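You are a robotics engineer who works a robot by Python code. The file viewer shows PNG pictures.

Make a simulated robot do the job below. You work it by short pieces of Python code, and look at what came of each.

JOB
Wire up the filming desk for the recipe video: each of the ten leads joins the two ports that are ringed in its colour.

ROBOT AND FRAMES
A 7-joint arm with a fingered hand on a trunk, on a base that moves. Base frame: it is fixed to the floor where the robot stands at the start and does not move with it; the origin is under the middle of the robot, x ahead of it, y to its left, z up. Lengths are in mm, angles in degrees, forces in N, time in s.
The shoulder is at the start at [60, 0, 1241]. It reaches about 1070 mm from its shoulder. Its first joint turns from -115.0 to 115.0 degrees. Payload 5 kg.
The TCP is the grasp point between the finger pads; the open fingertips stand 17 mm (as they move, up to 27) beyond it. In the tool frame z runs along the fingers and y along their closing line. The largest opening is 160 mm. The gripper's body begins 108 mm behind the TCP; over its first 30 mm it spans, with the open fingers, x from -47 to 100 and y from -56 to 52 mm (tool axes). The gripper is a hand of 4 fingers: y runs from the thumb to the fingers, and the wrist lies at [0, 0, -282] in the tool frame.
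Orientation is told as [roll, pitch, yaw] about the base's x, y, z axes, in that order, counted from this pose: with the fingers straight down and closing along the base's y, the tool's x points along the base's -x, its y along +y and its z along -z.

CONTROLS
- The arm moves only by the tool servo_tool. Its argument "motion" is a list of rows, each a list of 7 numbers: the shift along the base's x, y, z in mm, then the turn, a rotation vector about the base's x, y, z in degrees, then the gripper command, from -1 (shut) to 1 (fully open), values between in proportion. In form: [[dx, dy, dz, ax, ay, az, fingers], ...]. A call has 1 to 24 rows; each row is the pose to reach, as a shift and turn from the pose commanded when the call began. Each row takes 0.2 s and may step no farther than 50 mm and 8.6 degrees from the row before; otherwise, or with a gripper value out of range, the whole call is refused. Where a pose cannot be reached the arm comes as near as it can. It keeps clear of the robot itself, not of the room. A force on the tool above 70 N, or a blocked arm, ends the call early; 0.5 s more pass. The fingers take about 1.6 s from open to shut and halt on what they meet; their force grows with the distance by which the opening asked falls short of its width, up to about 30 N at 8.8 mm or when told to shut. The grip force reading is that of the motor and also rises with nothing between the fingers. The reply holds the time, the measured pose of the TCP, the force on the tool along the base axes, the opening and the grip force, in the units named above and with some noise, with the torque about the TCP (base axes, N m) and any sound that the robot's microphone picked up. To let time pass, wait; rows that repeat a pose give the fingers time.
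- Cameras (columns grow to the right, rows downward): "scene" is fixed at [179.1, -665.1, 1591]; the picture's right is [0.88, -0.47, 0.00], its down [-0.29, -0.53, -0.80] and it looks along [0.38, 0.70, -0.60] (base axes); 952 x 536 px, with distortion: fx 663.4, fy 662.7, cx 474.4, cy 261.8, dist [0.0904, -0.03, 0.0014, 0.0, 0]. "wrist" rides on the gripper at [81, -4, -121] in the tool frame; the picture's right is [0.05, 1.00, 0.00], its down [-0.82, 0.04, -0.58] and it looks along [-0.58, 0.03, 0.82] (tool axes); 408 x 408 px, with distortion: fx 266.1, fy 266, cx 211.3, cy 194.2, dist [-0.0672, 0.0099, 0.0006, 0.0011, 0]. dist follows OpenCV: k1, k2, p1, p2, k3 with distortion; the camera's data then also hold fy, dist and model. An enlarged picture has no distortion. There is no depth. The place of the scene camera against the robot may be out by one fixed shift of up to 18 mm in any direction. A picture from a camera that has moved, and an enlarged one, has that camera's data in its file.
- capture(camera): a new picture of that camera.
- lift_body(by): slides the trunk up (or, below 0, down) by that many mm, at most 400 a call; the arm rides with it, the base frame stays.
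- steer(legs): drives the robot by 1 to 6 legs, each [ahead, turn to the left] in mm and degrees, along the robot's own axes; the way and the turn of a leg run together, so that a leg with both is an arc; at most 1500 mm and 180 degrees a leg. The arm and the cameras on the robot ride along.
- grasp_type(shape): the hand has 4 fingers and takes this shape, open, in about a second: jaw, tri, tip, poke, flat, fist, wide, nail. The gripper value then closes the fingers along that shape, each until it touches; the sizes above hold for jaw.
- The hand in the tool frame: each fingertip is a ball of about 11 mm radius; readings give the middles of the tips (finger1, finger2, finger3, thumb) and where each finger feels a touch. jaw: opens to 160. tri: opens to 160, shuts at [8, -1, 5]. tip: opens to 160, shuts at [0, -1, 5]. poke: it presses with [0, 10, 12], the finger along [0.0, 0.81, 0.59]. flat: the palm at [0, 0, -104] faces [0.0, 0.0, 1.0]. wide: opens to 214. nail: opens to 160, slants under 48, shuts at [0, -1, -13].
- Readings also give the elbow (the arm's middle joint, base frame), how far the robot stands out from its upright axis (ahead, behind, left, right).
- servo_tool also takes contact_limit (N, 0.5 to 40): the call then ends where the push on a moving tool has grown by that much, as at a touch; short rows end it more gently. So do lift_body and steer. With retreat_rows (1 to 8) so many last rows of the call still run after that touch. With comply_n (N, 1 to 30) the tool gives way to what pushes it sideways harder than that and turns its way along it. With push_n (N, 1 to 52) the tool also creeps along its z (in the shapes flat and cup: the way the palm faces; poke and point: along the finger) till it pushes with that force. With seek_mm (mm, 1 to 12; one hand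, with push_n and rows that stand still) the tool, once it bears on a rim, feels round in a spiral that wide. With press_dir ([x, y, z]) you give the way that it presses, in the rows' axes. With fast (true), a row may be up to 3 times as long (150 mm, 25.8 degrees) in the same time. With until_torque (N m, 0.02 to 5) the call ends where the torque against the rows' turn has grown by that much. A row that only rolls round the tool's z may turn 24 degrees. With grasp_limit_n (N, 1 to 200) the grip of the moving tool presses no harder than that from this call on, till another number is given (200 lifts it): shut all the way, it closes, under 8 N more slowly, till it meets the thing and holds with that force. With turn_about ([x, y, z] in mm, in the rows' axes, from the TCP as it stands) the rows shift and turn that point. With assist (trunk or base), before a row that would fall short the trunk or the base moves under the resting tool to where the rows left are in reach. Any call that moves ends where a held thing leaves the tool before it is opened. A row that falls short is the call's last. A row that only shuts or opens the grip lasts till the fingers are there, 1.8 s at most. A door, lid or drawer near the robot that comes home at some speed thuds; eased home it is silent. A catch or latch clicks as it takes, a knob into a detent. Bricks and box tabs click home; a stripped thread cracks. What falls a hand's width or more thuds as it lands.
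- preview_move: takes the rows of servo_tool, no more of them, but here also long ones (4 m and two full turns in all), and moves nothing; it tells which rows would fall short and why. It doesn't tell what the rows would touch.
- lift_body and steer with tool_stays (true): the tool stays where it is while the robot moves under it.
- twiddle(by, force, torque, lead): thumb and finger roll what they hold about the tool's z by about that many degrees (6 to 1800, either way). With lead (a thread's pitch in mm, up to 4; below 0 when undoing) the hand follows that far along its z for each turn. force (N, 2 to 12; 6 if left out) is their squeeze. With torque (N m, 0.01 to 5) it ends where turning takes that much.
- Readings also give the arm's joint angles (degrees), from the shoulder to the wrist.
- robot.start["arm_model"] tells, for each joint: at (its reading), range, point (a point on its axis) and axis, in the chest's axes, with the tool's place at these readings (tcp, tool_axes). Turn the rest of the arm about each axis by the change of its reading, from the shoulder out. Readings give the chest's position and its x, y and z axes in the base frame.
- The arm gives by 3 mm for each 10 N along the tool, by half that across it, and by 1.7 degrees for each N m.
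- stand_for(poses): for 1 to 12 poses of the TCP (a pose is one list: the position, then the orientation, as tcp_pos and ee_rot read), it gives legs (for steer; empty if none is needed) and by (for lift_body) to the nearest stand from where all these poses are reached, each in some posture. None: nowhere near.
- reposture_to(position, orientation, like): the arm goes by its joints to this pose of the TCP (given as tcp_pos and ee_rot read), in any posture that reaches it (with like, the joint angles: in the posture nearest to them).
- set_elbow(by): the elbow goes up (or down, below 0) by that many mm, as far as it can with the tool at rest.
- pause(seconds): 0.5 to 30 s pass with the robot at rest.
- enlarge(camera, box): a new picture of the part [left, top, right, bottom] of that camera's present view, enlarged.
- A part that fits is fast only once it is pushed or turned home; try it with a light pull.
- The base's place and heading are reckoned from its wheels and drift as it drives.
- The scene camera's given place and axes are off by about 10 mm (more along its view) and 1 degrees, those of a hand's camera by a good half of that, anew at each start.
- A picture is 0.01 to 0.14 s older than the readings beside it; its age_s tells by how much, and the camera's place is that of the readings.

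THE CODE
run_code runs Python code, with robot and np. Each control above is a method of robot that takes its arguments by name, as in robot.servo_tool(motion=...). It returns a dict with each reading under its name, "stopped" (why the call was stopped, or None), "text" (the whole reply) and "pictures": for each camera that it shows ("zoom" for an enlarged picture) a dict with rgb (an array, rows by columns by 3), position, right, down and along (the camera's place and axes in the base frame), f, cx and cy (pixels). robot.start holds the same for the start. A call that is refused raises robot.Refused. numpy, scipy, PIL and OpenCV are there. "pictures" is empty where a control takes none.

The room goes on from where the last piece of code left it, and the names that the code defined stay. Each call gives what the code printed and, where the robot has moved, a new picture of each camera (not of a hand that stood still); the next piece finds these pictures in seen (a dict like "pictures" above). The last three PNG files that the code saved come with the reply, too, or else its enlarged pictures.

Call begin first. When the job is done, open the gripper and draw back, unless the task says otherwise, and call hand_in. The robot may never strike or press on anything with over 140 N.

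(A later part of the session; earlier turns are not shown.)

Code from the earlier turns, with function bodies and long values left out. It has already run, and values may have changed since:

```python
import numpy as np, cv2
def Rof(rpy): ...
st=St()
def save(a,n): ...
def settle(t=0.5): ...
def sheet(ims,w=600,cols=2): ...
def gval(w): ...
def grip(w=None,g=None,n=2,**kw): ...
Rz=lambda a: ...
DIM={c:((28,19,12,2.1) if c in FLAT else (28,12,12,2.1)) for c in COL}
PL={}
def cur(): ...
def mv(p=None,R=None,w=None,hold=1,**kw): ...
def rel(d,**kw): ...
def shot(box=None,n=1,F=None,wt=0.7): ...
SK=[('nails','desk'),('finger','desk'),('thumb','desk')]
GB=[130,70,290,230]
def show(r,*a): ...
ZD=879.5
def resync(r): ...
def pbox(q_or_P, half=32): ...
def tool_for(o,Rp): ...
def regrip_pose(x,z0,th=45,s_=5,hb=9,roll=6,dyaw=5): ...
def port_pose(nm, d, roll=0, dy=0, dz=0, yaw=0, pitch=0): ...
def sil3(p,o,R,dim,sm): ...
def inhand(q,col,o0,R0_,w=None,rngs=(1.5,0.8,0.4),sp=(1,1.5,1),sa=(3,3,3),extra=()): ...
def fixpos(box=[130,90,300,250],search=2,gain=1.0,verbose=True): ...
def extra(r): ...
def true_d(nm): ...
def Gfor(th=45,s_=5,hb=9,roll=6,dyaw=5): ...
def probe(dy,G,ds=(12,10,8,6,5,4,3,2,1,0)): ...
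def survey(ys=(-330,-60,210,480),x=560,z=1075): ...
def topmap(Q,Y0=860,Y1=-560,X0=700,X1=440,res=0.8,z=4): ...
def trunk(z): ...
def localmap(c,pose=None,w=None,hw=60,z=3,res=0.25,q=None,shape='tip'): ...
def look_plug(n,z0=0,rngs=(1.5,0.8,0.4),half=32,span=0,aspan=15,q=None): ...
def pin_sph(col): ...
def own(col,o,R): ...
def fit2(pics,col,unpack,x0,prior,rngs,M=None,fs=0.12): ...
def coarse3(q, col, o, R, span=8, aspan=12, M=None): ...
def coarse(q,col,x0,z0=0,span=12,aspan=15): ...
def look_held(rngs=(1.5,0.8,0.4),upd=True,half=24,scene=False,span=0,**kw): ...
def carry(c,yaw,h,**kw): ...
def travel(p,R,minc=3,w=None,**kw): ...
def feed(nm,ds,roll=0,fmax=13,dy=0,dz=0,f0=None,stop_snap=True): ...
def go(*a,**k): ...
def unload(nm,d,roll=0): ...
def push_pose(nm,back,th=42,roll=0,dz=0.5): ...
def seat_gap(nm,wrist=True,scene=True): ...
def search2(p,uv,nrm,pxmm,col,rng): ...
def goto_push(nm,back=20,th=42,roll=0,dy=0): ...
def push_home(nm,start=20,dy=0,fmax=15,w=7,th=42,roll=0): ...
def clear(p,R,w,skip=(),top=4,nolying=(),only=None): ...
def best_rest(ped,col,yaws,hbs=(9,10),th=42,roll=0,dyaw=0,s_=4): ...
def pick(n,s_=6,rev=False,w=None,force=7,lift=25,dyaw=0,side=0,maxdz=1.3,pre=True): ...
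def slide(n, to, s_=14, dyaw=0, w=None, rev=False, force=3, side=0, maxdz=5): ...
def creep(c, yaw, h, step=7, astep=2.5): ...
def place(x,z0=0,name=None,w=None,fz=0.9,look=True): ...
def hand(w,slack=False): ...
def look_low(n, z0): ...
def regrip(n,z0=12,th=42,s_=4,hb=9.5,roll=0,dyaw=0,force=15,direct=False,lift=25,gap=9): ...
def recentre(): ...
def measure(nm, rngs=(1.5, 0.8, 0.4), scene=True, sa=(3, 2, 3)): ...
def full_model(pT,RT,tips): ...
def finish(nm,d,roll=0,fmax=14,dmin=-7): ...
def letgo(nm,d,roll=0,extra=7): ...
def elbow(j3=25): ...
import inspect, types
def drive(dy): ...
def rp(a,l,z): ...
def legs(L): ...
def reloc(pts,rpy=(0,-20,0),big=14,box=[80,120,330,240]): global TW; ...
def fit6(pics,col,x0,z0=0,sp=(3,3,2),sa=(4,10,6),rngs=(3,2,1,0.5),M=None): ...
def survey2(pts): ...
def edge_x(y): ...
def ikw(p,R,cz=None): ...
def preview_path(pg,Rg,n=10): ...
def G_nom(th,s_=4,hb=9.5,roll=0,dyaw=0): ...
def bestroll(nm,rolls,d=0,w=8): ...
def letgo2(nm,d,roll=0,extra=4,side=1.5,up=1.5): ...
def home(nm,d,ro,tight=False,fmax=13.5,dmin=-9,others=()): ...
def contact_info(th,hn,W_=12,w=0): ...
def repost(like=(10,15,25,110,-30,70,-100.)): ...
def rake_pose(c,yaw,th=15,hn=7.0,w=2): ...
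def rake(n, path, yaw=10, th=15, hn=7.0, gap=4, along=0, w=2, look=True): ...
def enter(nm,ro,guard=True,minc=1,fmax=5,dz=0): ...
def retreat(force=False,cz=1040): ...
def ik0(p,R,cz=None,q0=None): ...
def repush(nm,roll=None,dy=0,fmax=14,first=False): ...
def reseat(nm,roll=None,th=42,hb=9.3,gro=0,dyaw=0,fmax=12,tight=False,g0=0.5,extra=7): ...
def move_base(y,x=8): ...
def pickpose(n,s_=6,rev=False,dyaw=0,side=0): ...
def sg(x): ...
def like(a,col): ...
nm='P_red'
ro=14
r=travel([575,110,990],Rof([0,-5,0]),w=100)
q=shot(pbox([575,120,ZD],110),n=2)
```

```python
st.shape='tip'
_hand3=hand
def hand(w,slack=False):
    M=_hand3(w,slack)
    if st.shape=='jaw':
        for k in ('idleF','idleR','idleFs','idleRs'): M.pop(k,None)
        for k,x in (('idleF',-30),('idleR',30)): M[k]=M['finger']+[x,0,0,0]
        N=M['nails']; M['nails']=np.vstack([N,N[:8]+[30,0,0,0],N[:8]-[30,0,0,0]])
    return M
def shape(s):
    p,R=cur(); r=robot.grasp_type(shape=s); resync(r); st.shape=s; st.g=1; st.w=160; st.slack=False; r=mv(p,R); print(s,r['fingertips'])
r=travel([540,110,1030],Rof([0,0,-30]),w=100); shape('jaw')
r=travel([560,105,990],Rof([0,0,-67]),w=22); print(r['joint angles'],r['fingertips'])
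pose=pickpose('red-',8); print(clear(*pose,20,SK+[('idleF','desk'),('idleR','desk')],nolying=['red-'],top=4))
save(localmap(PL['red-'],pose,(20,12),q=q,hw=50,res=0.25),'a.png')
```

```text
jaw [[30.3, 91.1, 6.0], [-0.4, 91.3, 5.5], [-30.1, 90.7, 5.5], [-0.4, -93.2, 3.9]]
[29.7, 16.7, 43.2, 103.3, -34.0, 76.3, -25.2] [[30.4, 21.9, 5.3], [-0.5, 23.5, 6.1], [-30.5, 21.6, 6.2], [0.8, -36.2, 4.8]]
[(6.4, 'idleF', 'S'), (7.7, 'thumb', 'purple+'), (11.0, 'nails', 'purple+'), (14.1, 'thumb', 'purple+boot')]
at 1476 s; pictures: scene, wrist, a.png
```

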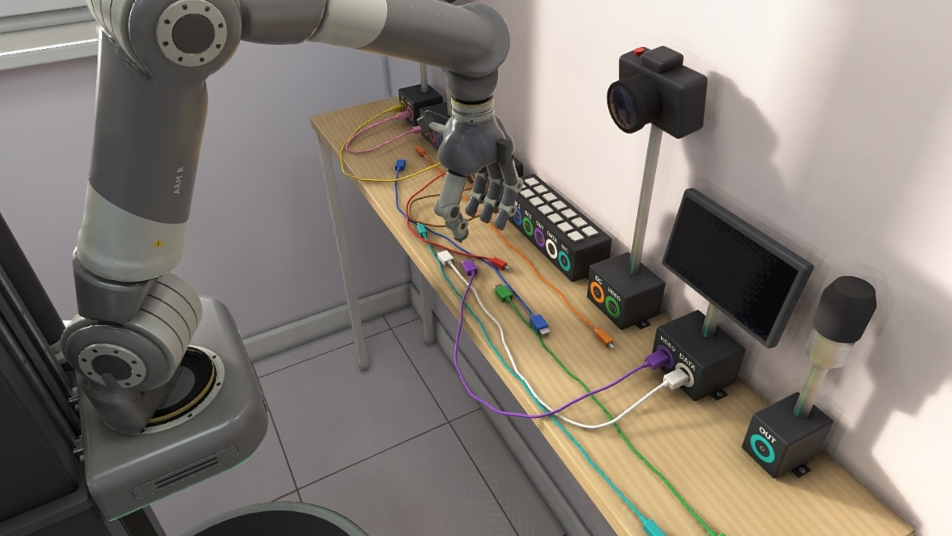

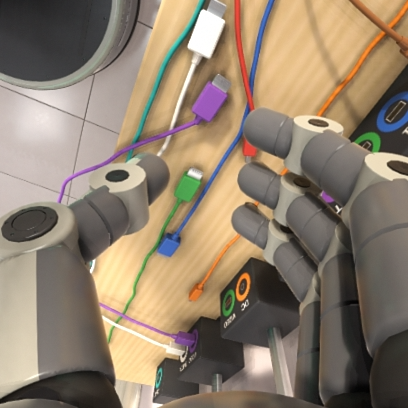

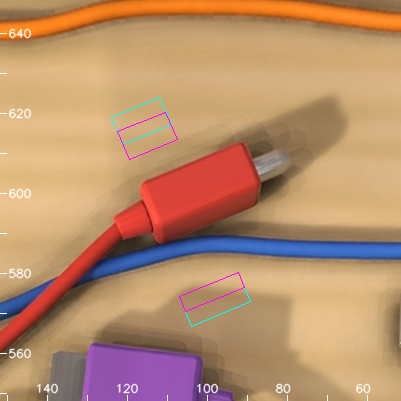

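```python
r=settle(0.8); print(r['fingertips'],r['grip_width'])
ims=pick('red-',s_=8,lift=6,force=7)
print(st.last['fingertips'],st.last.get('touch'))
save(sheet(ims+[shot(GB)['rgb']],400,3),'a.png')
```

```text
[[30.0, 20.8, 5.9], [-0.2, 20.9, 5.7], [-30.0, 21.5, 6.0], [-0.2, -24.1, 4.5]] 23.1
[(3.5, 'idleF', 'desk'), (3.5, 'idleR', 'desk')]
look red- [599.05 102.65 -67.45] d [0.75 0.74 0.01] 112 113 0.9451181292533875
down -0.0 w 20.0 gf 0.1 F [0.24, 0.38, 2.34] tips [0.1, 21.0, 6.4] [0.1, -22.4, 5.0] [30.1, 20.2, 6.8] touch [None, None, [-32.2, 19.4, 18.5], [-1.5, -25.1, 19.0]] 
shut w 4.0 gf 6.9 F [-0.09, -0.19, 3.53] tips [0.1, 15.9, 6.1] [-0.2, -17.2, 3.5] [30.2, 6.7, 6.3] touch [None, [1.8, 6.9, 7.1], [-27.3, -1.6, 11.5], [-1.5, -13.7, 13.5]] 
lifted w 2.2 6.9 [-0.04, -0.14, -0.07]
held d [-3.34  0.52  0.21] [-6.26  1.03 -6.99] 33 58 sd [0.3 0.9 2.9 2.1 0.9]
[[29.4, 3.8, 4.9], [-0.9, 16.4, 7.3], [-30.2, 2.7, 4.6], [0.3, -13.5, 2.4]] [None, [2.2, 8.9, 8.3], [-25.5, -1.5, 13.8], [-1.3, -4.0, 6.3]]
at 1486 s; pictures: scene, wrist, a.png
```

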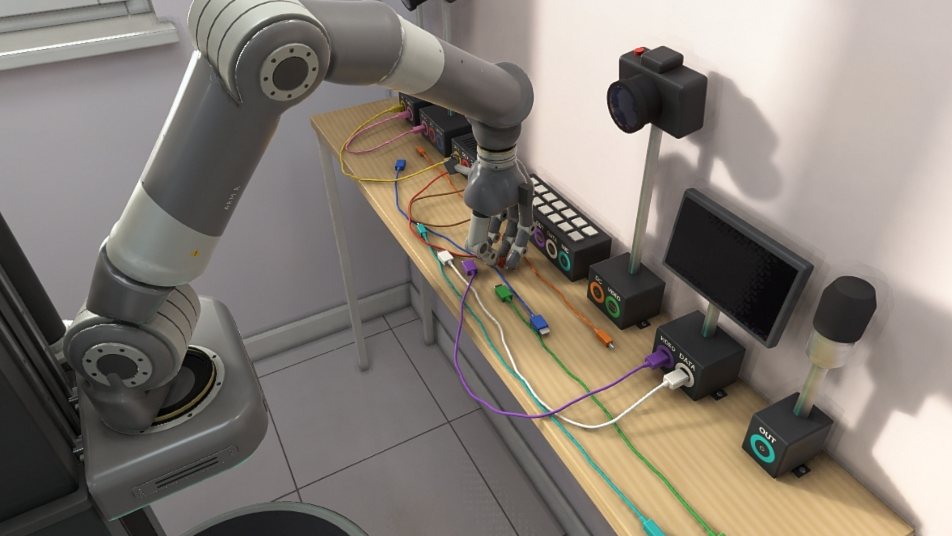

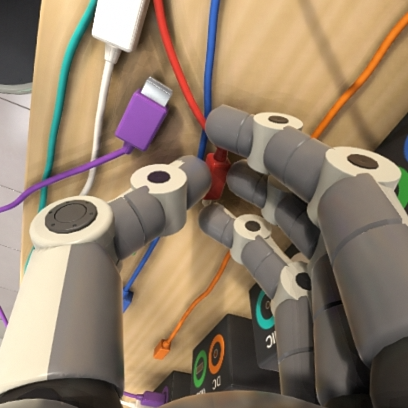

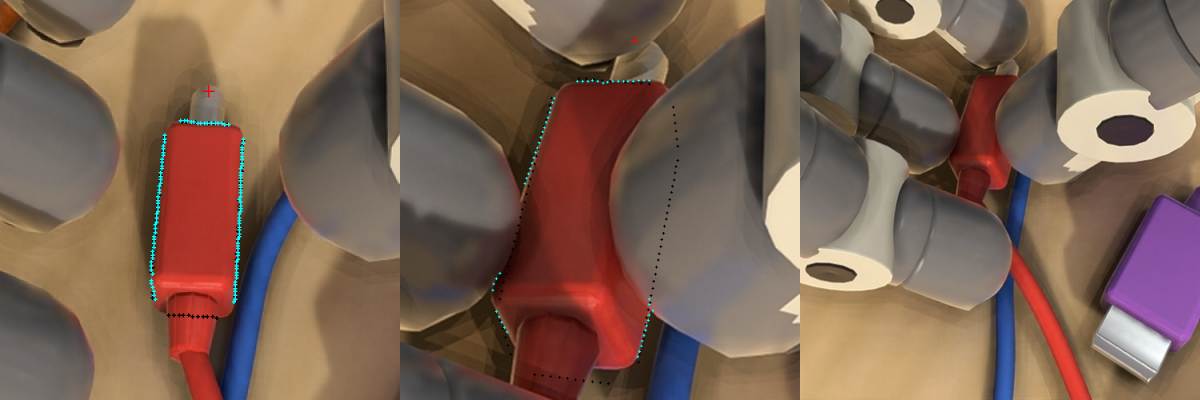

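```python
r=rel([0,0,-5.5],step=3,hold=2); r=grip(20); st.w=20; r=settle(0.8); r=rel([0,0,20],step=6)
PL['red-']=np.array([598.5,102.5,-72.])
src=inspect.getsource(pick).replace("r=grip(g=-1,n=2,grasp_limit_n=force)","r=grip(g=-1 if st.shape=='tip' else gval(W_-7),n=3,grasp_limit_n=force)")
exec(src)
ims=pick('red-',s_=8,lift=6,force=7)
print(st.last['fingertips'],st.last.get('touch'))
save(sheet(ims+[shot(GB)['rgb']],400,3),'a.png')
```

```text
[(3.5, 'idleF', 'desk'), (3.5, 'idleR', 'desk')]
look red- [597.82 102.53 -73.44] d [-0.68  0.03 -1.44] 54 113 0.796341598033905
down -0.1 w 20.0 gf 0.1 F [-0.2, 0.08, 2.65] tips [0.0, 19.3, 5.1] [0.3, -23.0, 3.4] [30.1, 21.3, 7.3] touch [[36.2, 19.4, 19.7], None, None, [3.4, -25.5, 19.5]] 
shut w 7.4 gf 7.3 F [-0.1, 0.33, 3.16] tips [-0.2, 15.0, 6.7] [0.0, -15.8, 2.5] [29.9, 10.9, 4.5] touch [None, [1.2, 8.2, 11.0], None, [0.0, -5.6, 6.7]] 
lifted w 5.5 2.0 [-0.17, -0.26, -0.11]
held d [-1.63  0.19  0.23] [-4.44 -0.06  0.75] 54 58 sd [0.1 0.8 1.4 2.1 0.4]
[[29.9, 10.9, 4.5], [-0.2, 15.0, 6.7], [-30.0, 9.9, 6.2], [0.5, -15.5, 3.7]] [None, [-1.3, 6.8, 8.6], None, [0.4, -5.8, 6.9]]
at 1499 s; pictures: scene, wrist, a.png
```

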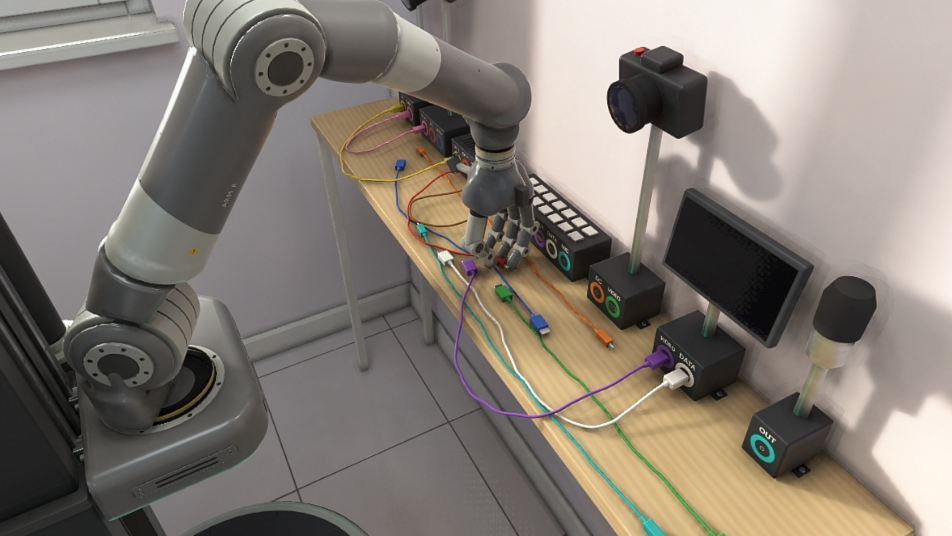

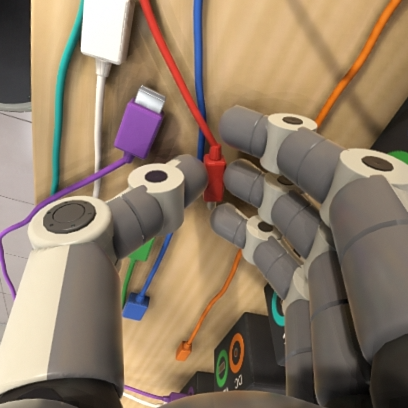

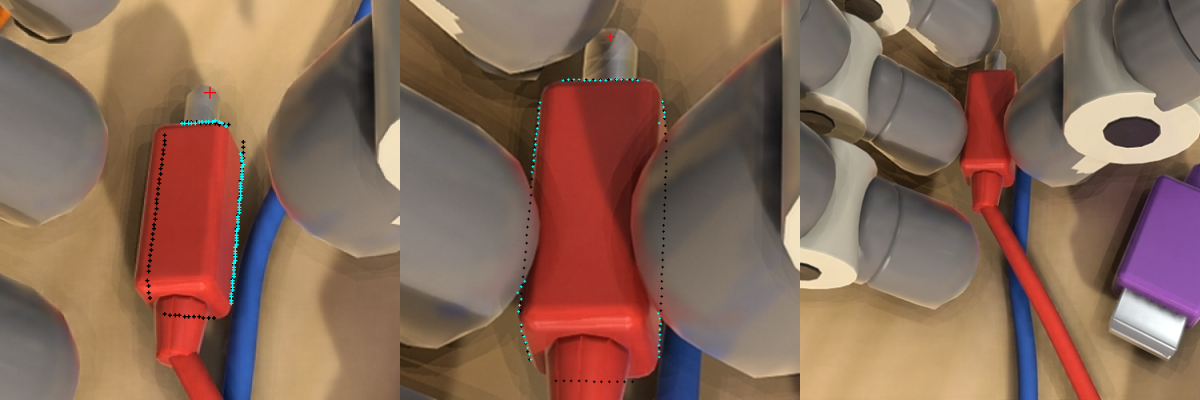

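```python
r=grip(g=gval(2.2),n=3,grasp_limit_n=7); r=settle(0.5); show(r); print(r['fingertips'])
ims=look_held(span=2)['im']
r=rel([0,0,16],step=4); print(r['grip_width'],r['finger_force'])
x=PL['white+']
r=creep([570,140],-70,30); r=creep([x[0]+2,x[1]+14],-62,30); r=creep([x[0],x[1]],-66,28)
ims+=look_held(span=2)['im']
o_=None
save(sheet(ims+[shot(GB)['rgb']],400,3),'a.png')
```

```text
w 3.1 gf 6.7 F [-0.39, -0.04, -0.23] tips [-0.2, 15.0, 6.7] [0.5, -14.4, 3.9] [29.7, 8.8, 5.4] touch [None, [0.0, 6.6, 8.5], None, [0.9, -5.5, 7.6]] 
[[29.7, 8.8, 5.4], [-0.2, 15.0, 6.7], [-30.3, 8.5, 5.2], [0.5, -14.4, 3.9]]
held d [-0.55  0.56 -0.07] [ 2.92  0.4  -0.58] 47 53 sd [0.2 0.8 1.4 2.4 0.5]
3.1 6.9
creep [570, 140] w 3.1 7.3 [0.7, -0.1, -0.7]
creep [np.float64(527.1324002349553), np.float64(174.3417715267486)] w 3.1 6.9 [-1.2, 0.0, -0.6]
creep [np.float64(525.1324002349553), np.float64(160.3417715267486)] w 3.1 7.1 [0.3, 0.2, -0.6]
held d [-0.05 -0.02  0.03] [ 2.04 -0.01  0.39] 43 55 sd [0.2 0.8 1.4 2.5 0.6]
at 1507 s; pictures: scene, wrist, a.png
```

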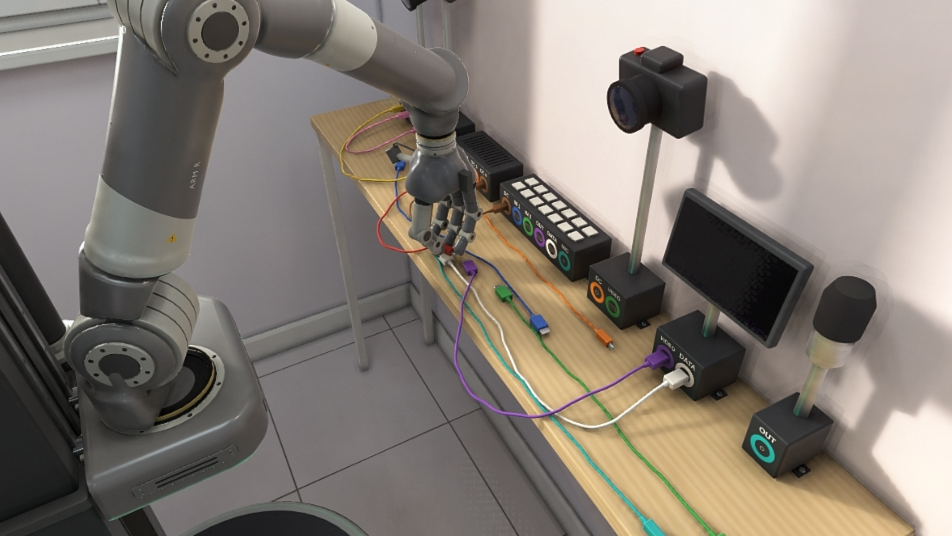

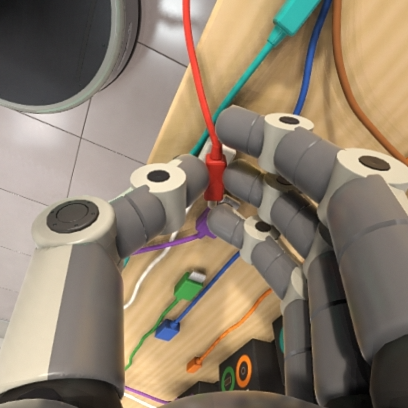

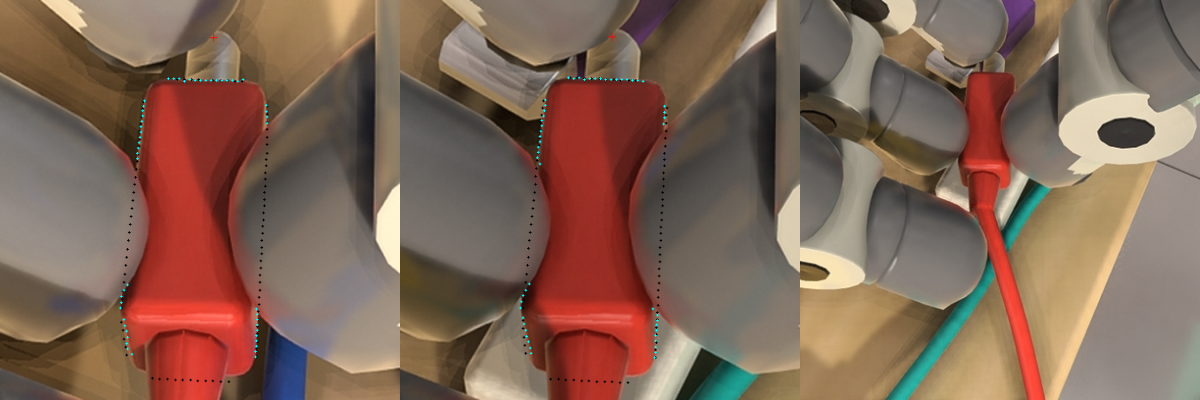

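```python
src=inspect.getsource(pick) if False else src
src=src.replace("gval(W_-7)","gval(W_-9.8)"); exec(src)
o_=None; st.shape='tip'; o_=best_rest('white+','red',[-52],hbs=(10,10.5),roll=3); st.shape='jaw'; print([(round(t[0],1),t[2],t[3],t[4],t[6][1:]) for t in o_[:4]])
c=x[:2]+(Rz(-52)@[-1,2,0])[:2]
r=creep(c,-52,27)
ims=place([c[0],c[1],-52],12,w=19)
r=settle(1.5); x2,i_=look_plug('red-',12,span=2,aspan=6)
save(sheet(ims+[i_['im']],400,3),'a.png')
```

```text
[(3.3, 10.5, -3, np.float64(2.0), ('nails', 'white+pin')), (2.9, 10, -3, np.float64(2.0), ('nails', 'white+pin')), (2.7, 10.5, -1.5, np.float64(2.0), ('thumb', 'white+')), (2.4, 10, -1.5, np.float64(2.0), ('thumb', 'white+'))]
creep [526.09 162.36] w 3.1 7.0 [0.5, 0.3, 0.0]
held d [ 0.06 -0.14 -0.06] [-0.01 -0.02 -0.85] 46 54 sd [0.1 0.8 1.4 2.4 0.5]
set down at 1.9 [-0.36, 0.22, 1.83]
look red- [526.3  159.44 -45.3 ] d [ 0.2  -2.93  6.7 ] 109 111 0.969024121761322
look red- [526.3  159.43 -45.15] d [ 0.01 -0.    0.15] 110 111 0.987576961517334
at 1515 s; pictures: scene, wrist, a.png
```

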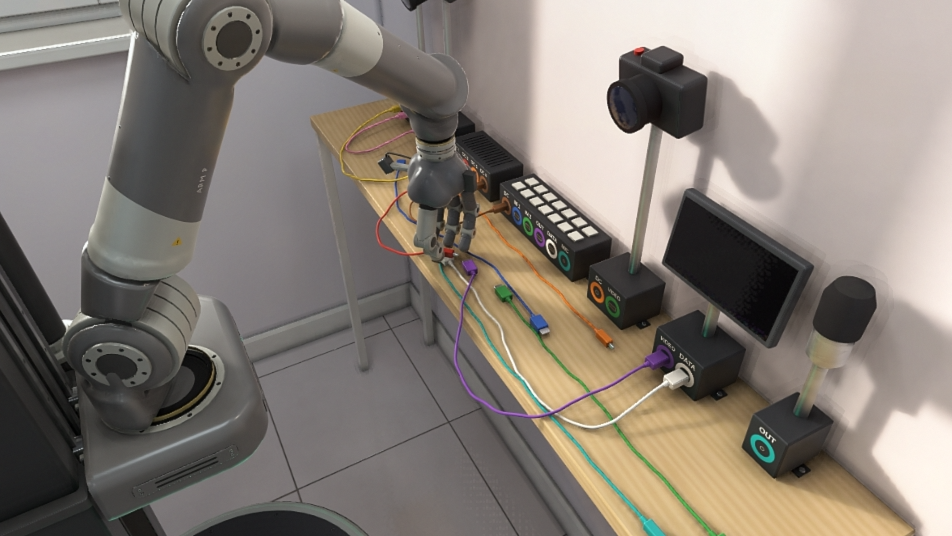

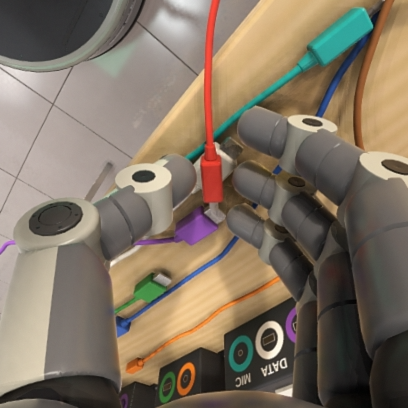

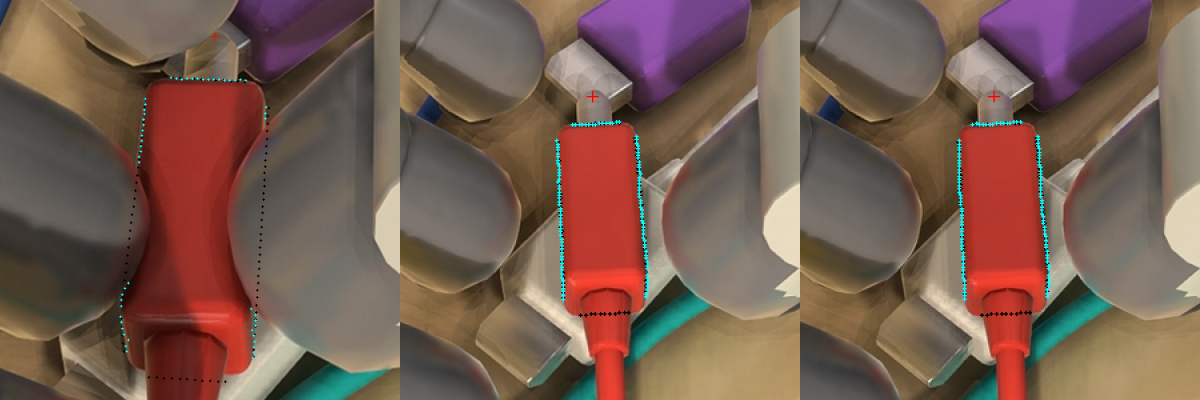

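```python
PL['red-']=x2
r=rel([0,0,25],step=6); r=travel([510,150,1030],Rof([0,0,-45]),w=60); shape('tip')
def opt_regrip(n,ths=(42,),hbs=(9.3,9.8,10.3,10.8),rolls=(0,2,4),dyaws=(0,),s_=4,need=0.6):
    W_=DIM[n[:-1]][1]; out=[]; st.slack=True
    for hb in hbs:
        for th in ths:
            for ro in rolls:
                for dy_ in dyaws:
                    pg,Rg=regrip_pose(PL[n],12,th,s_,hb,ro,dy_); c=min(clear(pg,Rg,ww,nolying=[n],top=1)[0] for ww in (W_-4,W_+3,W_+9)); out.append((c[0],dict(th=th,s_=s_,hb=hb,roll=ro,dyaw=dy_),c))
        b=max(out,key=lambda t:t[0]); print(b[1],b[2])
        if b[0]>=need: break
    st.slack=False; return b[1]
kw=opt_regrip('red-')
trunk(960)
pg,Rg=regrip_pose(PL['red-'],12,**kw); r=travel(pg+[0,0,70],Rg,w=21); print(r['joint angles'])
ims=regrip('red-',12,force=14,direct=False,lift=35,**kw)
print(st.last['grip_width'],st.last['finger_force'],st.last['joint angles'])
save(sheet(ims,330,4),'a.png')
```

```text
tip [[30.3, 125.1, -15.6], [0.0, 90.4, 5.5], [-29.7, 125.0, -15.4], [-0.2, -92.8, 3.4]]
{'th': 42, 's_': 4, 'hb': 9.3, 'roll': 4, 'dyaw': 0} (-0.4, 'nails', 'white+')
{'th': 42, 's_': 4, 'hb': 9.8, 'roll': 4, 'dyaw': 0} (-0.3, 'nails', 'white+')
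{'th': 42, 's_': 4, 'hb': 10.3, 'roll': 4, 'dyaw': 0} (-0.1, 'nails', 'white+')
{'th': 42, 's_': 4, 'hb': 10.8, 'roll': 4, 'dyaw': 0} (0.1, 'nails', 'white+')
[32.5, -2.6, 70.1, 121.2, -66.1, 69.3, 2.9]
[(4.2, 'idleRs', 'desk'), (4.8, 'thumb', 'white+'), (5.1, 'finger', 'white+')]
look red- [525.23 159.37 -45.13] d [-1.08 -0.06  0.02] 76 95 0.9650898575782776
low red- [ 0.21  1.55 -0.21  2.11  0.72  0.06] 58 72
at plug [0.35, -0.02, 0.22] None [26.7, 9.6, 69.1, 127.6, -82.3, 70.1, 18.4]
low red- [ 0.17 -0.15  1.02  1.45  0.46  0.02] 56 71
shut w 9.2 gf 13.9 F [-0.37, -0.03, 0.57] tips [0.5, 12.9, 5.4] [-0.2, -17.3, 2.6] [30.3, 94.4, 5.2] touch [None, [-0.1, 5.9, 6.3], None, [-0.4, -7.9, 4.3]] 
held d [0.12 0.72 0.26] [ 0.44 -0.35  1.15] 18 24 sd [0.3 0.4 2.  0.9 1.1]
9.2 13.9 [31.2, 1.6, 70.5, 125.1, -71.7, 66.6, 9.6]
at 1533 s; pictures: scene, wrist, a.png
```

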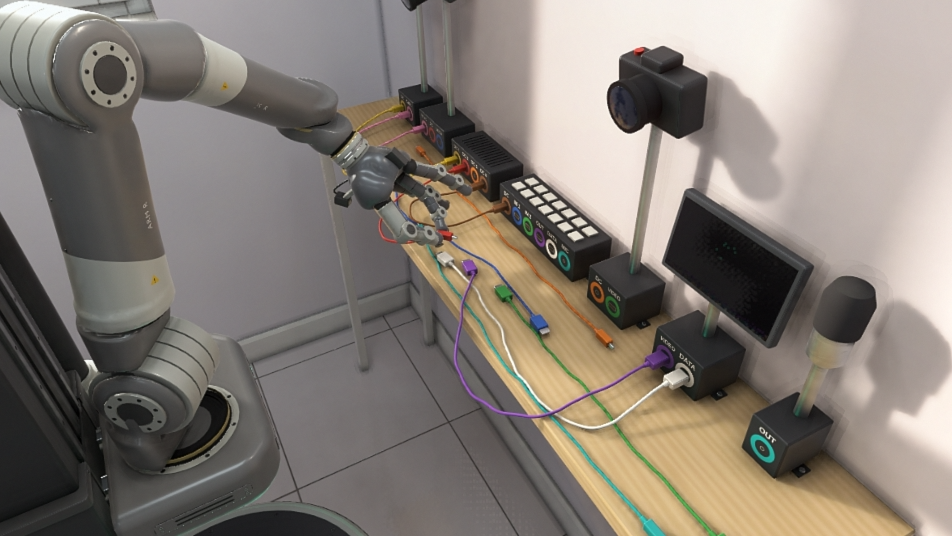

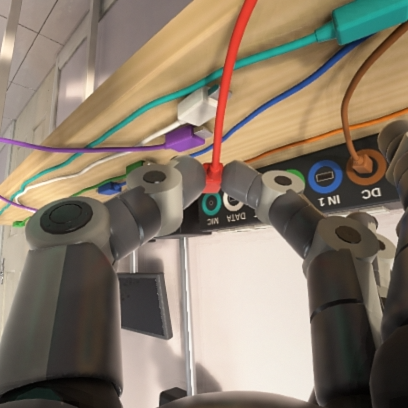

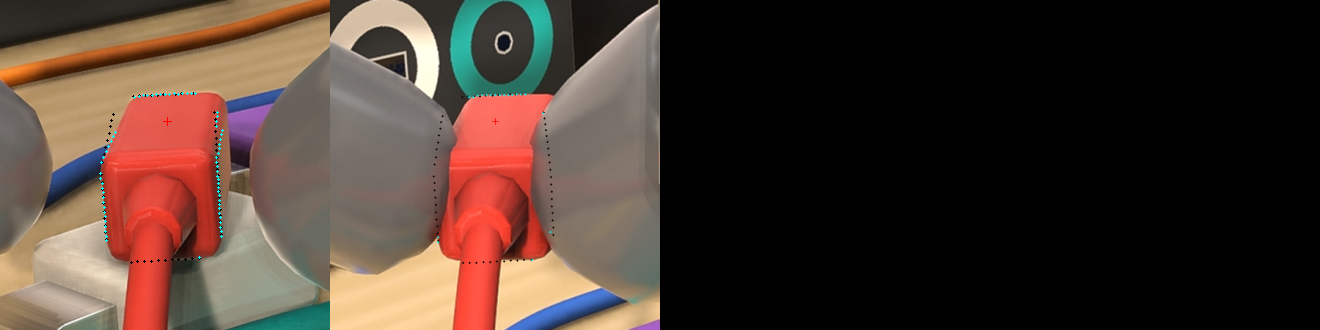

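```python
for c,yw,h in (([570,220],-25,120),([600,380],-5,140),([605,500],0,110),([612,544],0,66)):
    r=carry(c,yw,h,step=14,astep=3,guard=False); print(r['joint angles'],r['grip_width'],r['finger_force'])
nm='A_red'; st.G=G_nom(42,4,10.3,1,0); recentre(); ims=measure(nm,rngs=(2,1,0.5))
ro=bestroll(nm,(5,8,11,14,17))
save(sheet(ims,400,3),'a.png')
```

```text
[30.7, -1.2, 68.7, 115.6, -62.8, 60.9, -11.7] 9.2 14.3
[10.6, 19.2, 67.8, 101.0, -82.1, 70.7, -17.9] 9.2 14.1
[-11.7, 33.6, 58.9, 87.4, -95.1, 79.4, -18.5] 8.8 14.8
[-19.9, 40.4, 53.8, 82.3, -99.6, 79.9, -15.5] 8.8 14.2
recentre -0.7
fix [-0.11 -0.28 -0.9 ] [-0.06  0.08 -0.01] [('A_pink', np.float64(0.47)), ('A_red', np.float64(0.49))]
scene [-0.54 -1.34  0.03] 5
measure [ 0.27  0.89  0.87 -1.16 -0.69 -3.78] [(27, 31), (50, 53)] 68 sd [0.1 0.4 0.4 1.4 1.  1.2]
5 [(-0.6, 'idleFs', 'L'), (2.3, 'finger', 'plug_A_pink')]
8 [(3.3, 'idleFs', 'L'), (3.6, 'finger', 'plug_A_pink')]
11 [(4.9, 'finger', 'plug_A_pink'), (6.9, 'idleFs', 'L')]
14 [(6.1, 'finger', 'plug_A_pink'), (7.5, 'thumb', 'orange+')]
17 [(6.8, 'thumb', 'orange+'), (7.3, 'finger', 'plug_A_pink')]
at 1541 s; pictures: scene, wrist, a.png
```

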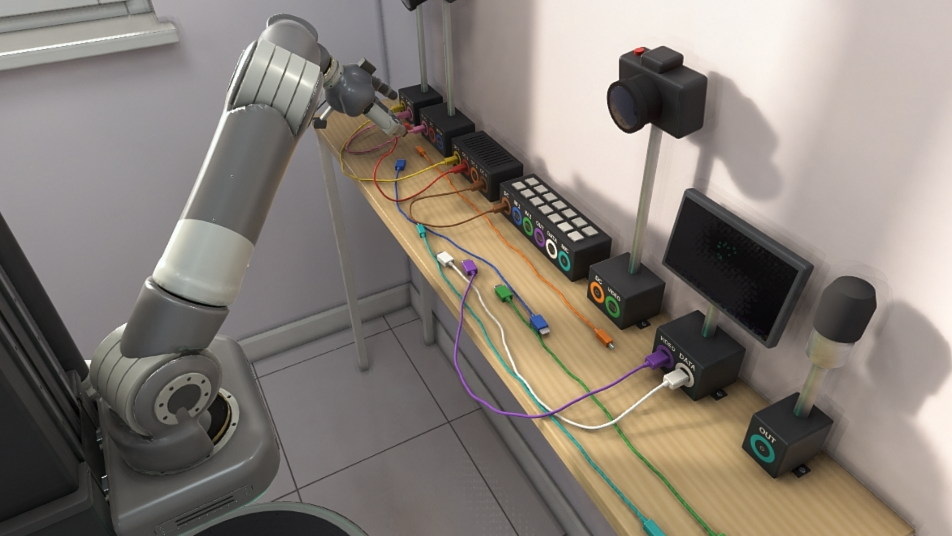

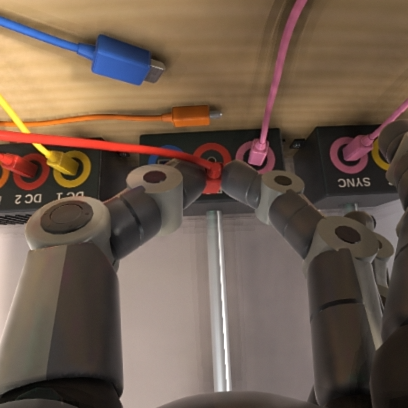

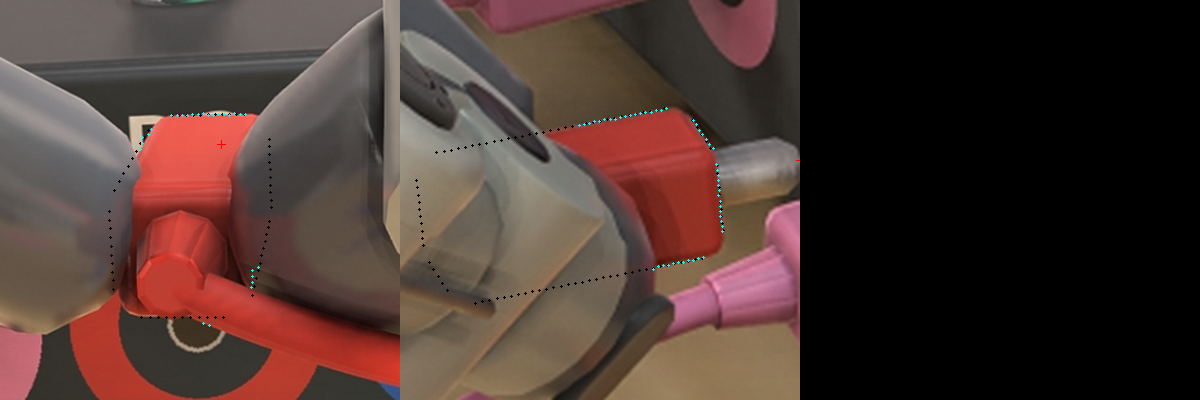

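```python
for c,yw,h in (([570,620],10,80),([520,620],10,70),([520,580],0,62),([570,552],0,58),([618,544],0,58)):
    r=carry(c,yw,h,step=10,astep=3,guard=False); print(r['joint angles'],r['grip_width'],r['finger_force'])
ro=12
r=travel(*tool_for(*port_pose(nm,26,ro,dz=24)),step=10,guard=False); ims=measure(nm)
save(sheet(ims,400,3),'a.png')
```

```text
[-22.2, 42.0, 58.1, 80.1, -98.3, 74.5, -25.3] 8.8 13.6
[-22.8, 39.5, 59.5, 86.6, -99.5, 75.6, -19.1] 8.8 14.1
[-23.2, 37.7, 57.7, 89.1, -100.4, 81.8, -12.3] 8.8 13.6
[-17.7, 37.9, 57.3, 89.3, -98.9, 76.5, -14.4] 8.8 13.7
[-15.7, 40.6, 56.4, 85.1, -98.9, 74.5, -18.4] 8.8 13.9
fix [-0.61  0.05 -0.21] [ 0.19 -0.03 -0.13] [('A_pink', np.float64(0.49)), ('A_red', np.float64(0.4))]
scene [-0.94  0.12  0.3 ] 4
measure [-0.29  0.06  0.09  0.75 -1.34 -1.17] [(28, 31), (43, 44)] 67 sd [0.1 0.3 0.2 1.5 0.6 1.1]
at 1553 s; pictures: scene, wrist, a.png
```

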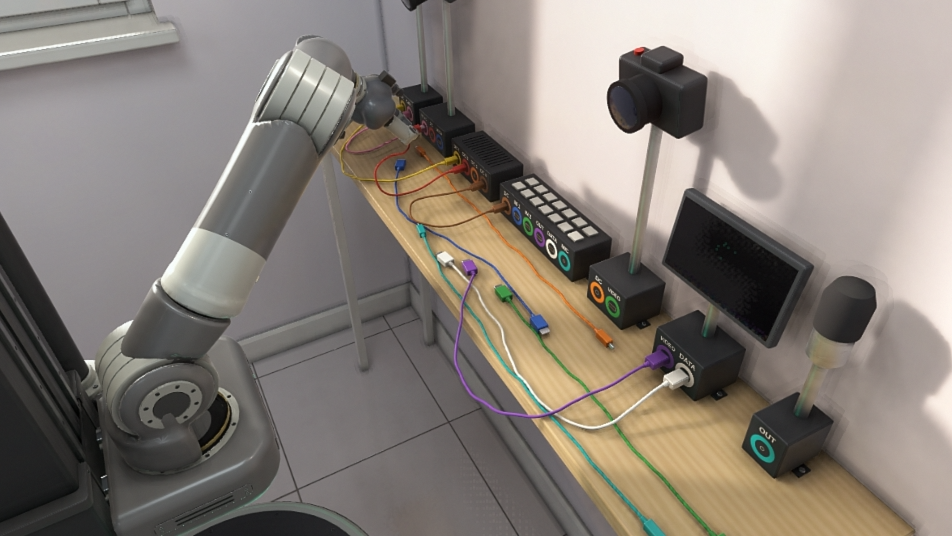

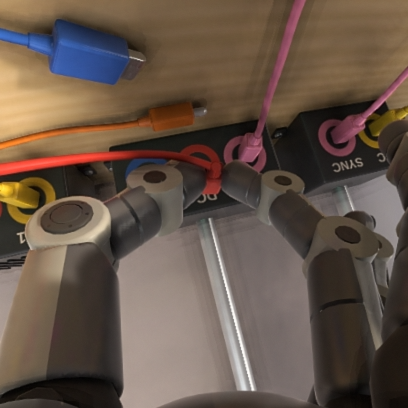

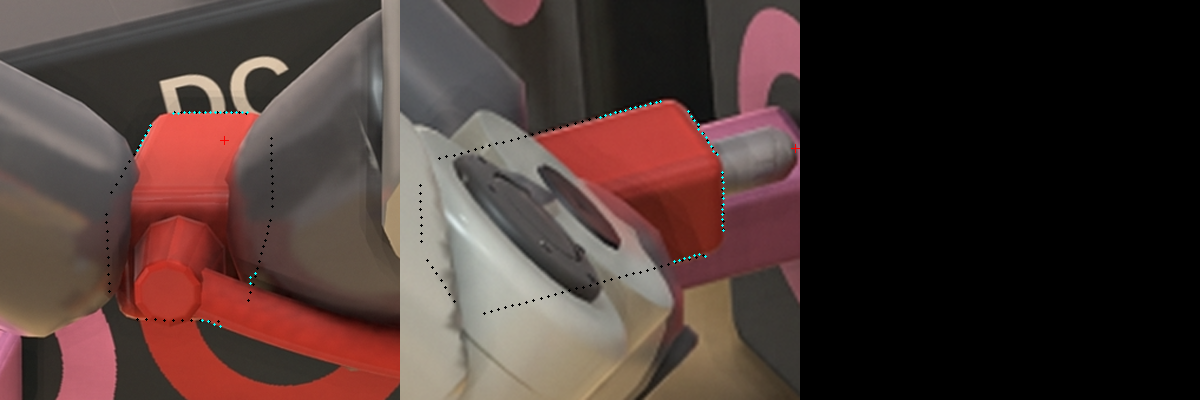

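```python
d=enter(nm,ro,guard=False)
```

```text
fix [-0.3  -0.63  1.3 ] [-0.03 -0.12  0.09] [('A_red', np.float64(0.37))]
scene [-0.72 -0.3   0.46] 5
measure [ 0.28 -0.15 -0.54 -0.25 -1.4   0.69] [(27, 34), (37, 37)] 59 sd [0.1 0.4 0.3 1.5 0.9 1.2]
[-5.9, 43.5, 61.4, 90.9, -101.4, 59.0, -5.5]
10.0 [-0.   0.3 -0.2] w 8.8 gf 14.1 idle False False [93.5, 4.8]
8.5 [-1.1  0.2  0.4] w 8.8 gf 13.4 idle False False [93.5, 4.8]
7.0 [-1.3  0.2  0.5] w 8.8 gf 13.6 idle False False [93.5, 4.8]
5.5 [-3.6 -0.   0.4] w 8.6 gf 13.5 idle False False [93.5, 4.8]
4.0 [-4.5 -0.5  0.2] w 8.6 gf 13.9 idle False False [93.5, 4.8]
at 1560 s; pictures: scene, wrist, a.png
```

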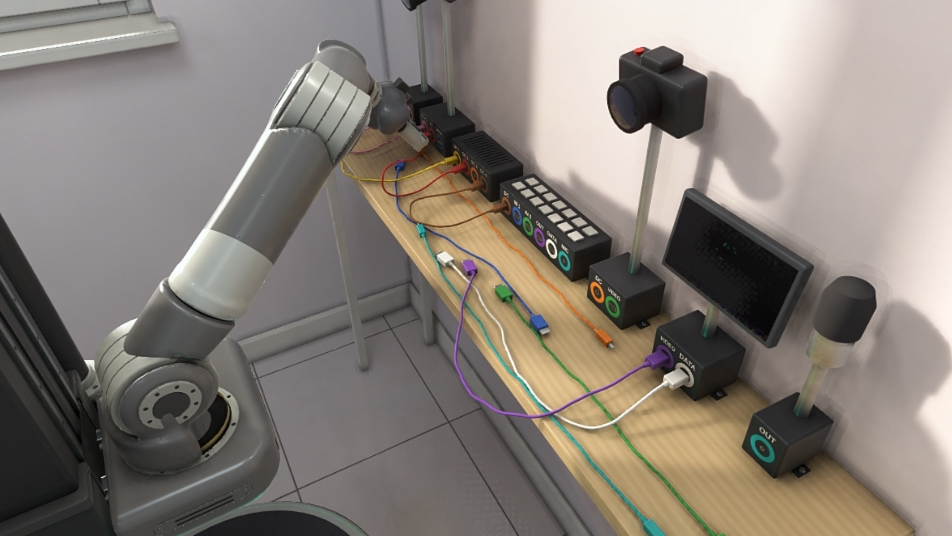

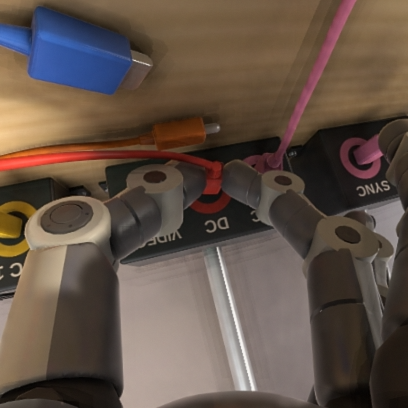

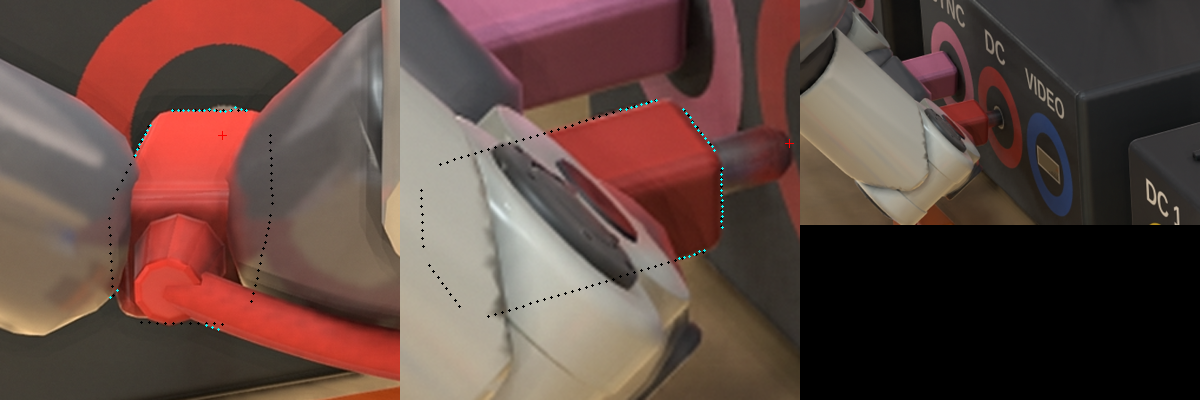

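```python
d=home(nm,4,ro,tight=-0.7,others=('A_pink',)); print(st.last['joint angles'])
```

```text
HEARD snap
finish 3:-5/-0/0 2:-7/-0/0 1:-7/-0/0 0:-9/-1/1 -1:-9/-1/0 -2:-10/-0/1 -3:-8/-0/0 -4:-8/0/1 -5:-10/-1/-0 -6:-10/-1/-0 -7:-11/-1/0 -8:-13/-1/-1 -9:-16/-3/-1 w 9.1 14.1 snap
unloaded at -0.5 [-0.21, 1.99, 0.03]
open [0.07, -0.16, -0.04] None 16.8
gap A_red [ 0.2   0.01  0.21 11.04  0.25  0.46] 186 197
gap A_pink [ 0.19  0.04  0.1  14.4  -0.49  0.01] 159 179
[-5.2, 40.9, 64.0, 89.7, -96.6, 62.6, -9.9]
at 1582 s; pictures: scene, wrist, a.png
```

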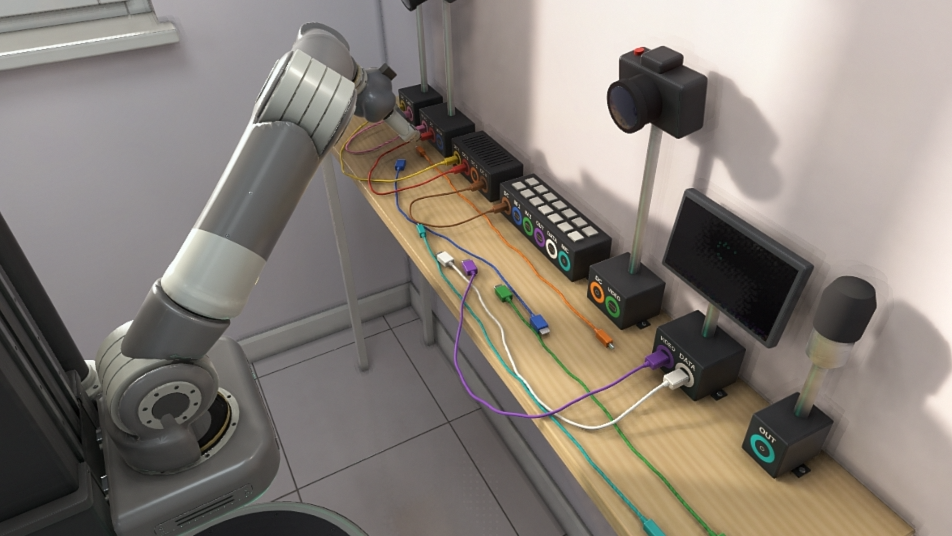

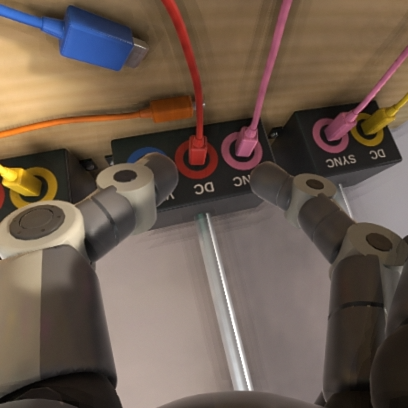

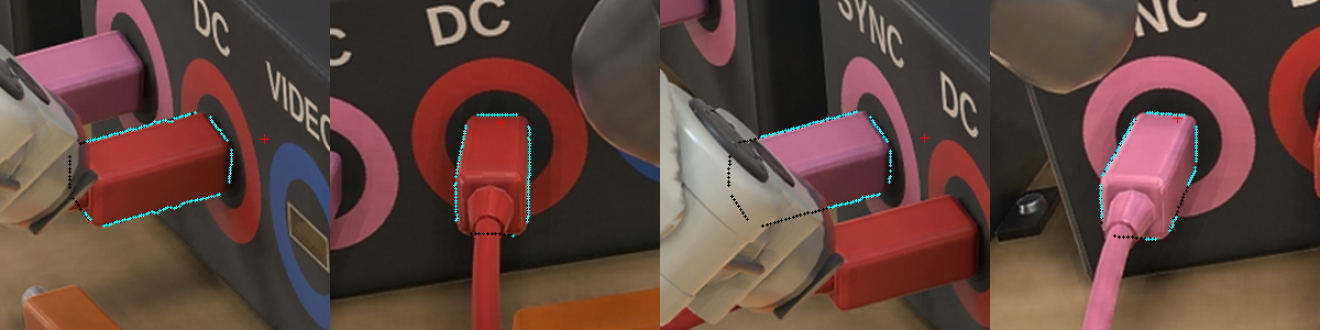

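```python
retreat(force=True)
Q=survey2([(550,400,1050),(555,150,1060),(555,-100,1060),(550,-360,1060)])
im=topmap(Q,Y0=620,Y1=-500,res=0.72); save(im,'a.png')
PL['blue-']=np.array([584,-55,-88.]); PL['blue+']=np.array([582,495,65.])
for n,k in (('blue+',0),('teal+',1),('white+',1),('purple+',1),('green+',1),('blue-',2),('orange-',2),('green-',3),('teal-',3)):
    PL[n],_=look_plug(n,span=8,q=Q[k])
```

```text
reposture None [16.3, -9.6, 25.7, 99.4, -30.6, 108.5, -114.2]
look blue+ [580.18 496.75  57.16] d [-1.82  1.75 -7.84] 92 142 0.8745531439781189
look teal+ [520.6  256.89  80.04] d [-3.27  1.03 -1.4 ] 107 119 0.9769912958145142
look white+ [523.13 157.91  98.41] d [-2.   -2.43  6.66] 143 147 0.9287611842155457
look purple+ [549.11 116.68  82.24] d [-0.36  0.5  -0.69] 91 117 0.9771864414215088
look green+ [566.55  30.07  88.84] d [-0.31  0.39  0.31] 103 121 0.9430127143859863
look blue- [579.39 -58.09 -94.66] d [-4.61 -3.09 -6.66] 84 114 0.9335466027259827
look orange- [ 647.72 -130.42  -89.12] d [-0.04 -1.45  0.03] 82 119 0.9385702610015869
look green- [ 569.68 -449.74  -90.6 ] d [ 0.05 -1.94  1.5 ] 128 149 0.960171103477478
look teal- [ 515.49 -401.58  -86.3 ] d [ 0.17 -0.59  0.85] 78 119 0.9766389727592468
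at 1606 s; pictures: scene, wrist, a.png
```

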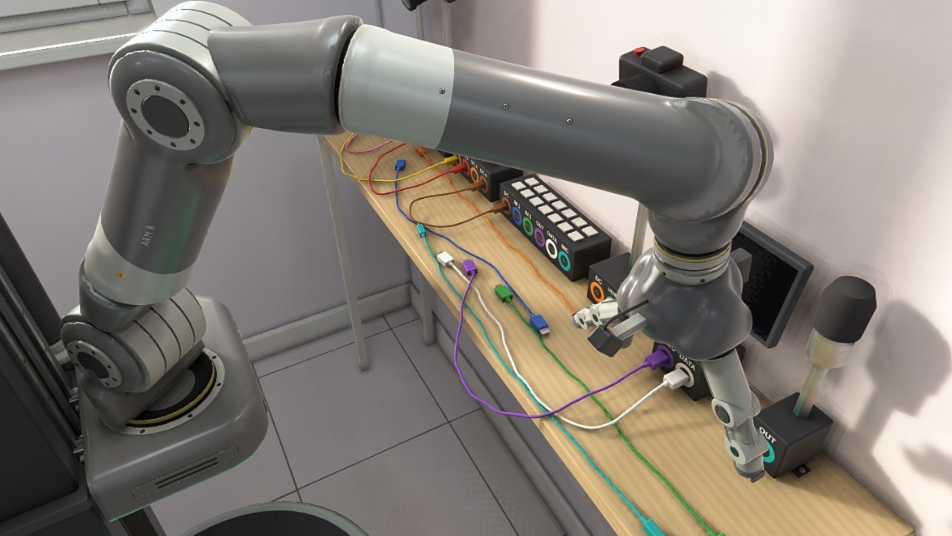

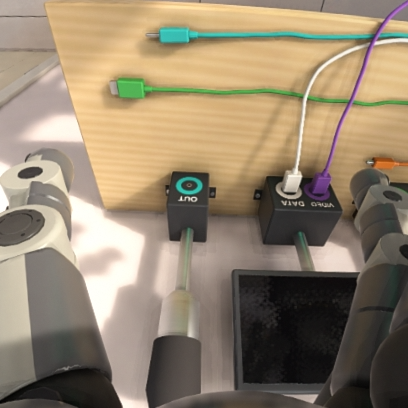

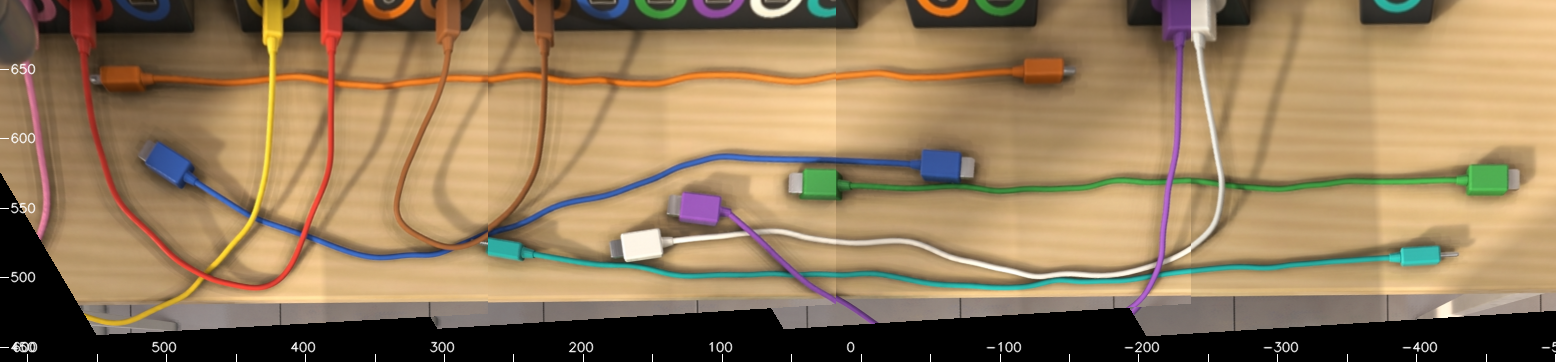

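```python
r=travel([530,-390,960],Rof([0,0,-80]),w=60); PL['teal-'],i2=look_plug('teal-',span=2,aspan=5); print(r['joint angles'])
r=travel([530,-200,1030],Rof([0,0,-80]),w=60); shape('jaw')
r=travel([560,-60,975],Rof([0,0,-92]),w=28); settle(0.8)
pose=pickpose('blue-',14); im0=localmap(PL['blue-'],pose,(27,19),hw=50,res=0.3)
ims=pick('blue-',s_=14,lift=8,force=7)
print(st.last['fingertips'],st.last.get('touch'))
save(sheet([im0]+ims+[shot(GB)['rgb']],330,4),'a.png')
```

```text
look teal- [ 516.05 -403.13  -87.12] d [ 0.56 -1.55 -0.82] 112 112 0.9918397665023804
[40.4, 33.3, -5.4, 77.5, -20.4, 82.4, -78.2]
jaw [[30.8, 90.6, 5.8], [0.4, 90.3, 8.1], [-29.7, 90.9, 6.3], [0.2, -92.0, 4.1]]
[(3.5, 'idleF', 'desk'), (3.5, 'idleR', 'desk')]
look blue- [581.11 -56.87 -94.06] d [1.72 1.22 0.59] 108 137 0.8329178094863892
down -0.2 w 26.1 gf 0.2 F [-0.3, -0.03, 2.37] tips [0.1, 24.7, 6.0] [-0.2, -26.6, 4.4] [30.2, 24.1, 7.0] touch [None, None, None, [1.8, -29.2, 18.4]] 
shut w 14.2 gf 6.9 F [-0.55, 0.26, 1.23] tips [-0.5, 19.9, 6.0] [0.2, -18.2, 2.6] [29.8, 13.8, 4.9] touch [None, [-0.1, 13.3, 9.5], None, [0.8, -6.2, 5.9]] 
lifted w 14.1 6.9 [-0.07, -0.48, 0.09]
held d [ 0.06  2.09 -0.16] [-4.72 -1.21 -1.56] 60 91 sd [0.1 0.7 1.5 1.7 0.5]
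[[29.8, 13.8, 4.9], [-0.6, 21.3, 7.4], [-29.9, 14.6, 4.6], [0.8, -16.5, 2.6]] [None, [-0.3, 11.5, 6.8], None, [0.5, -7.2, 4.8]]
at 1625 s; pictures: scene, wrist, a.png
```

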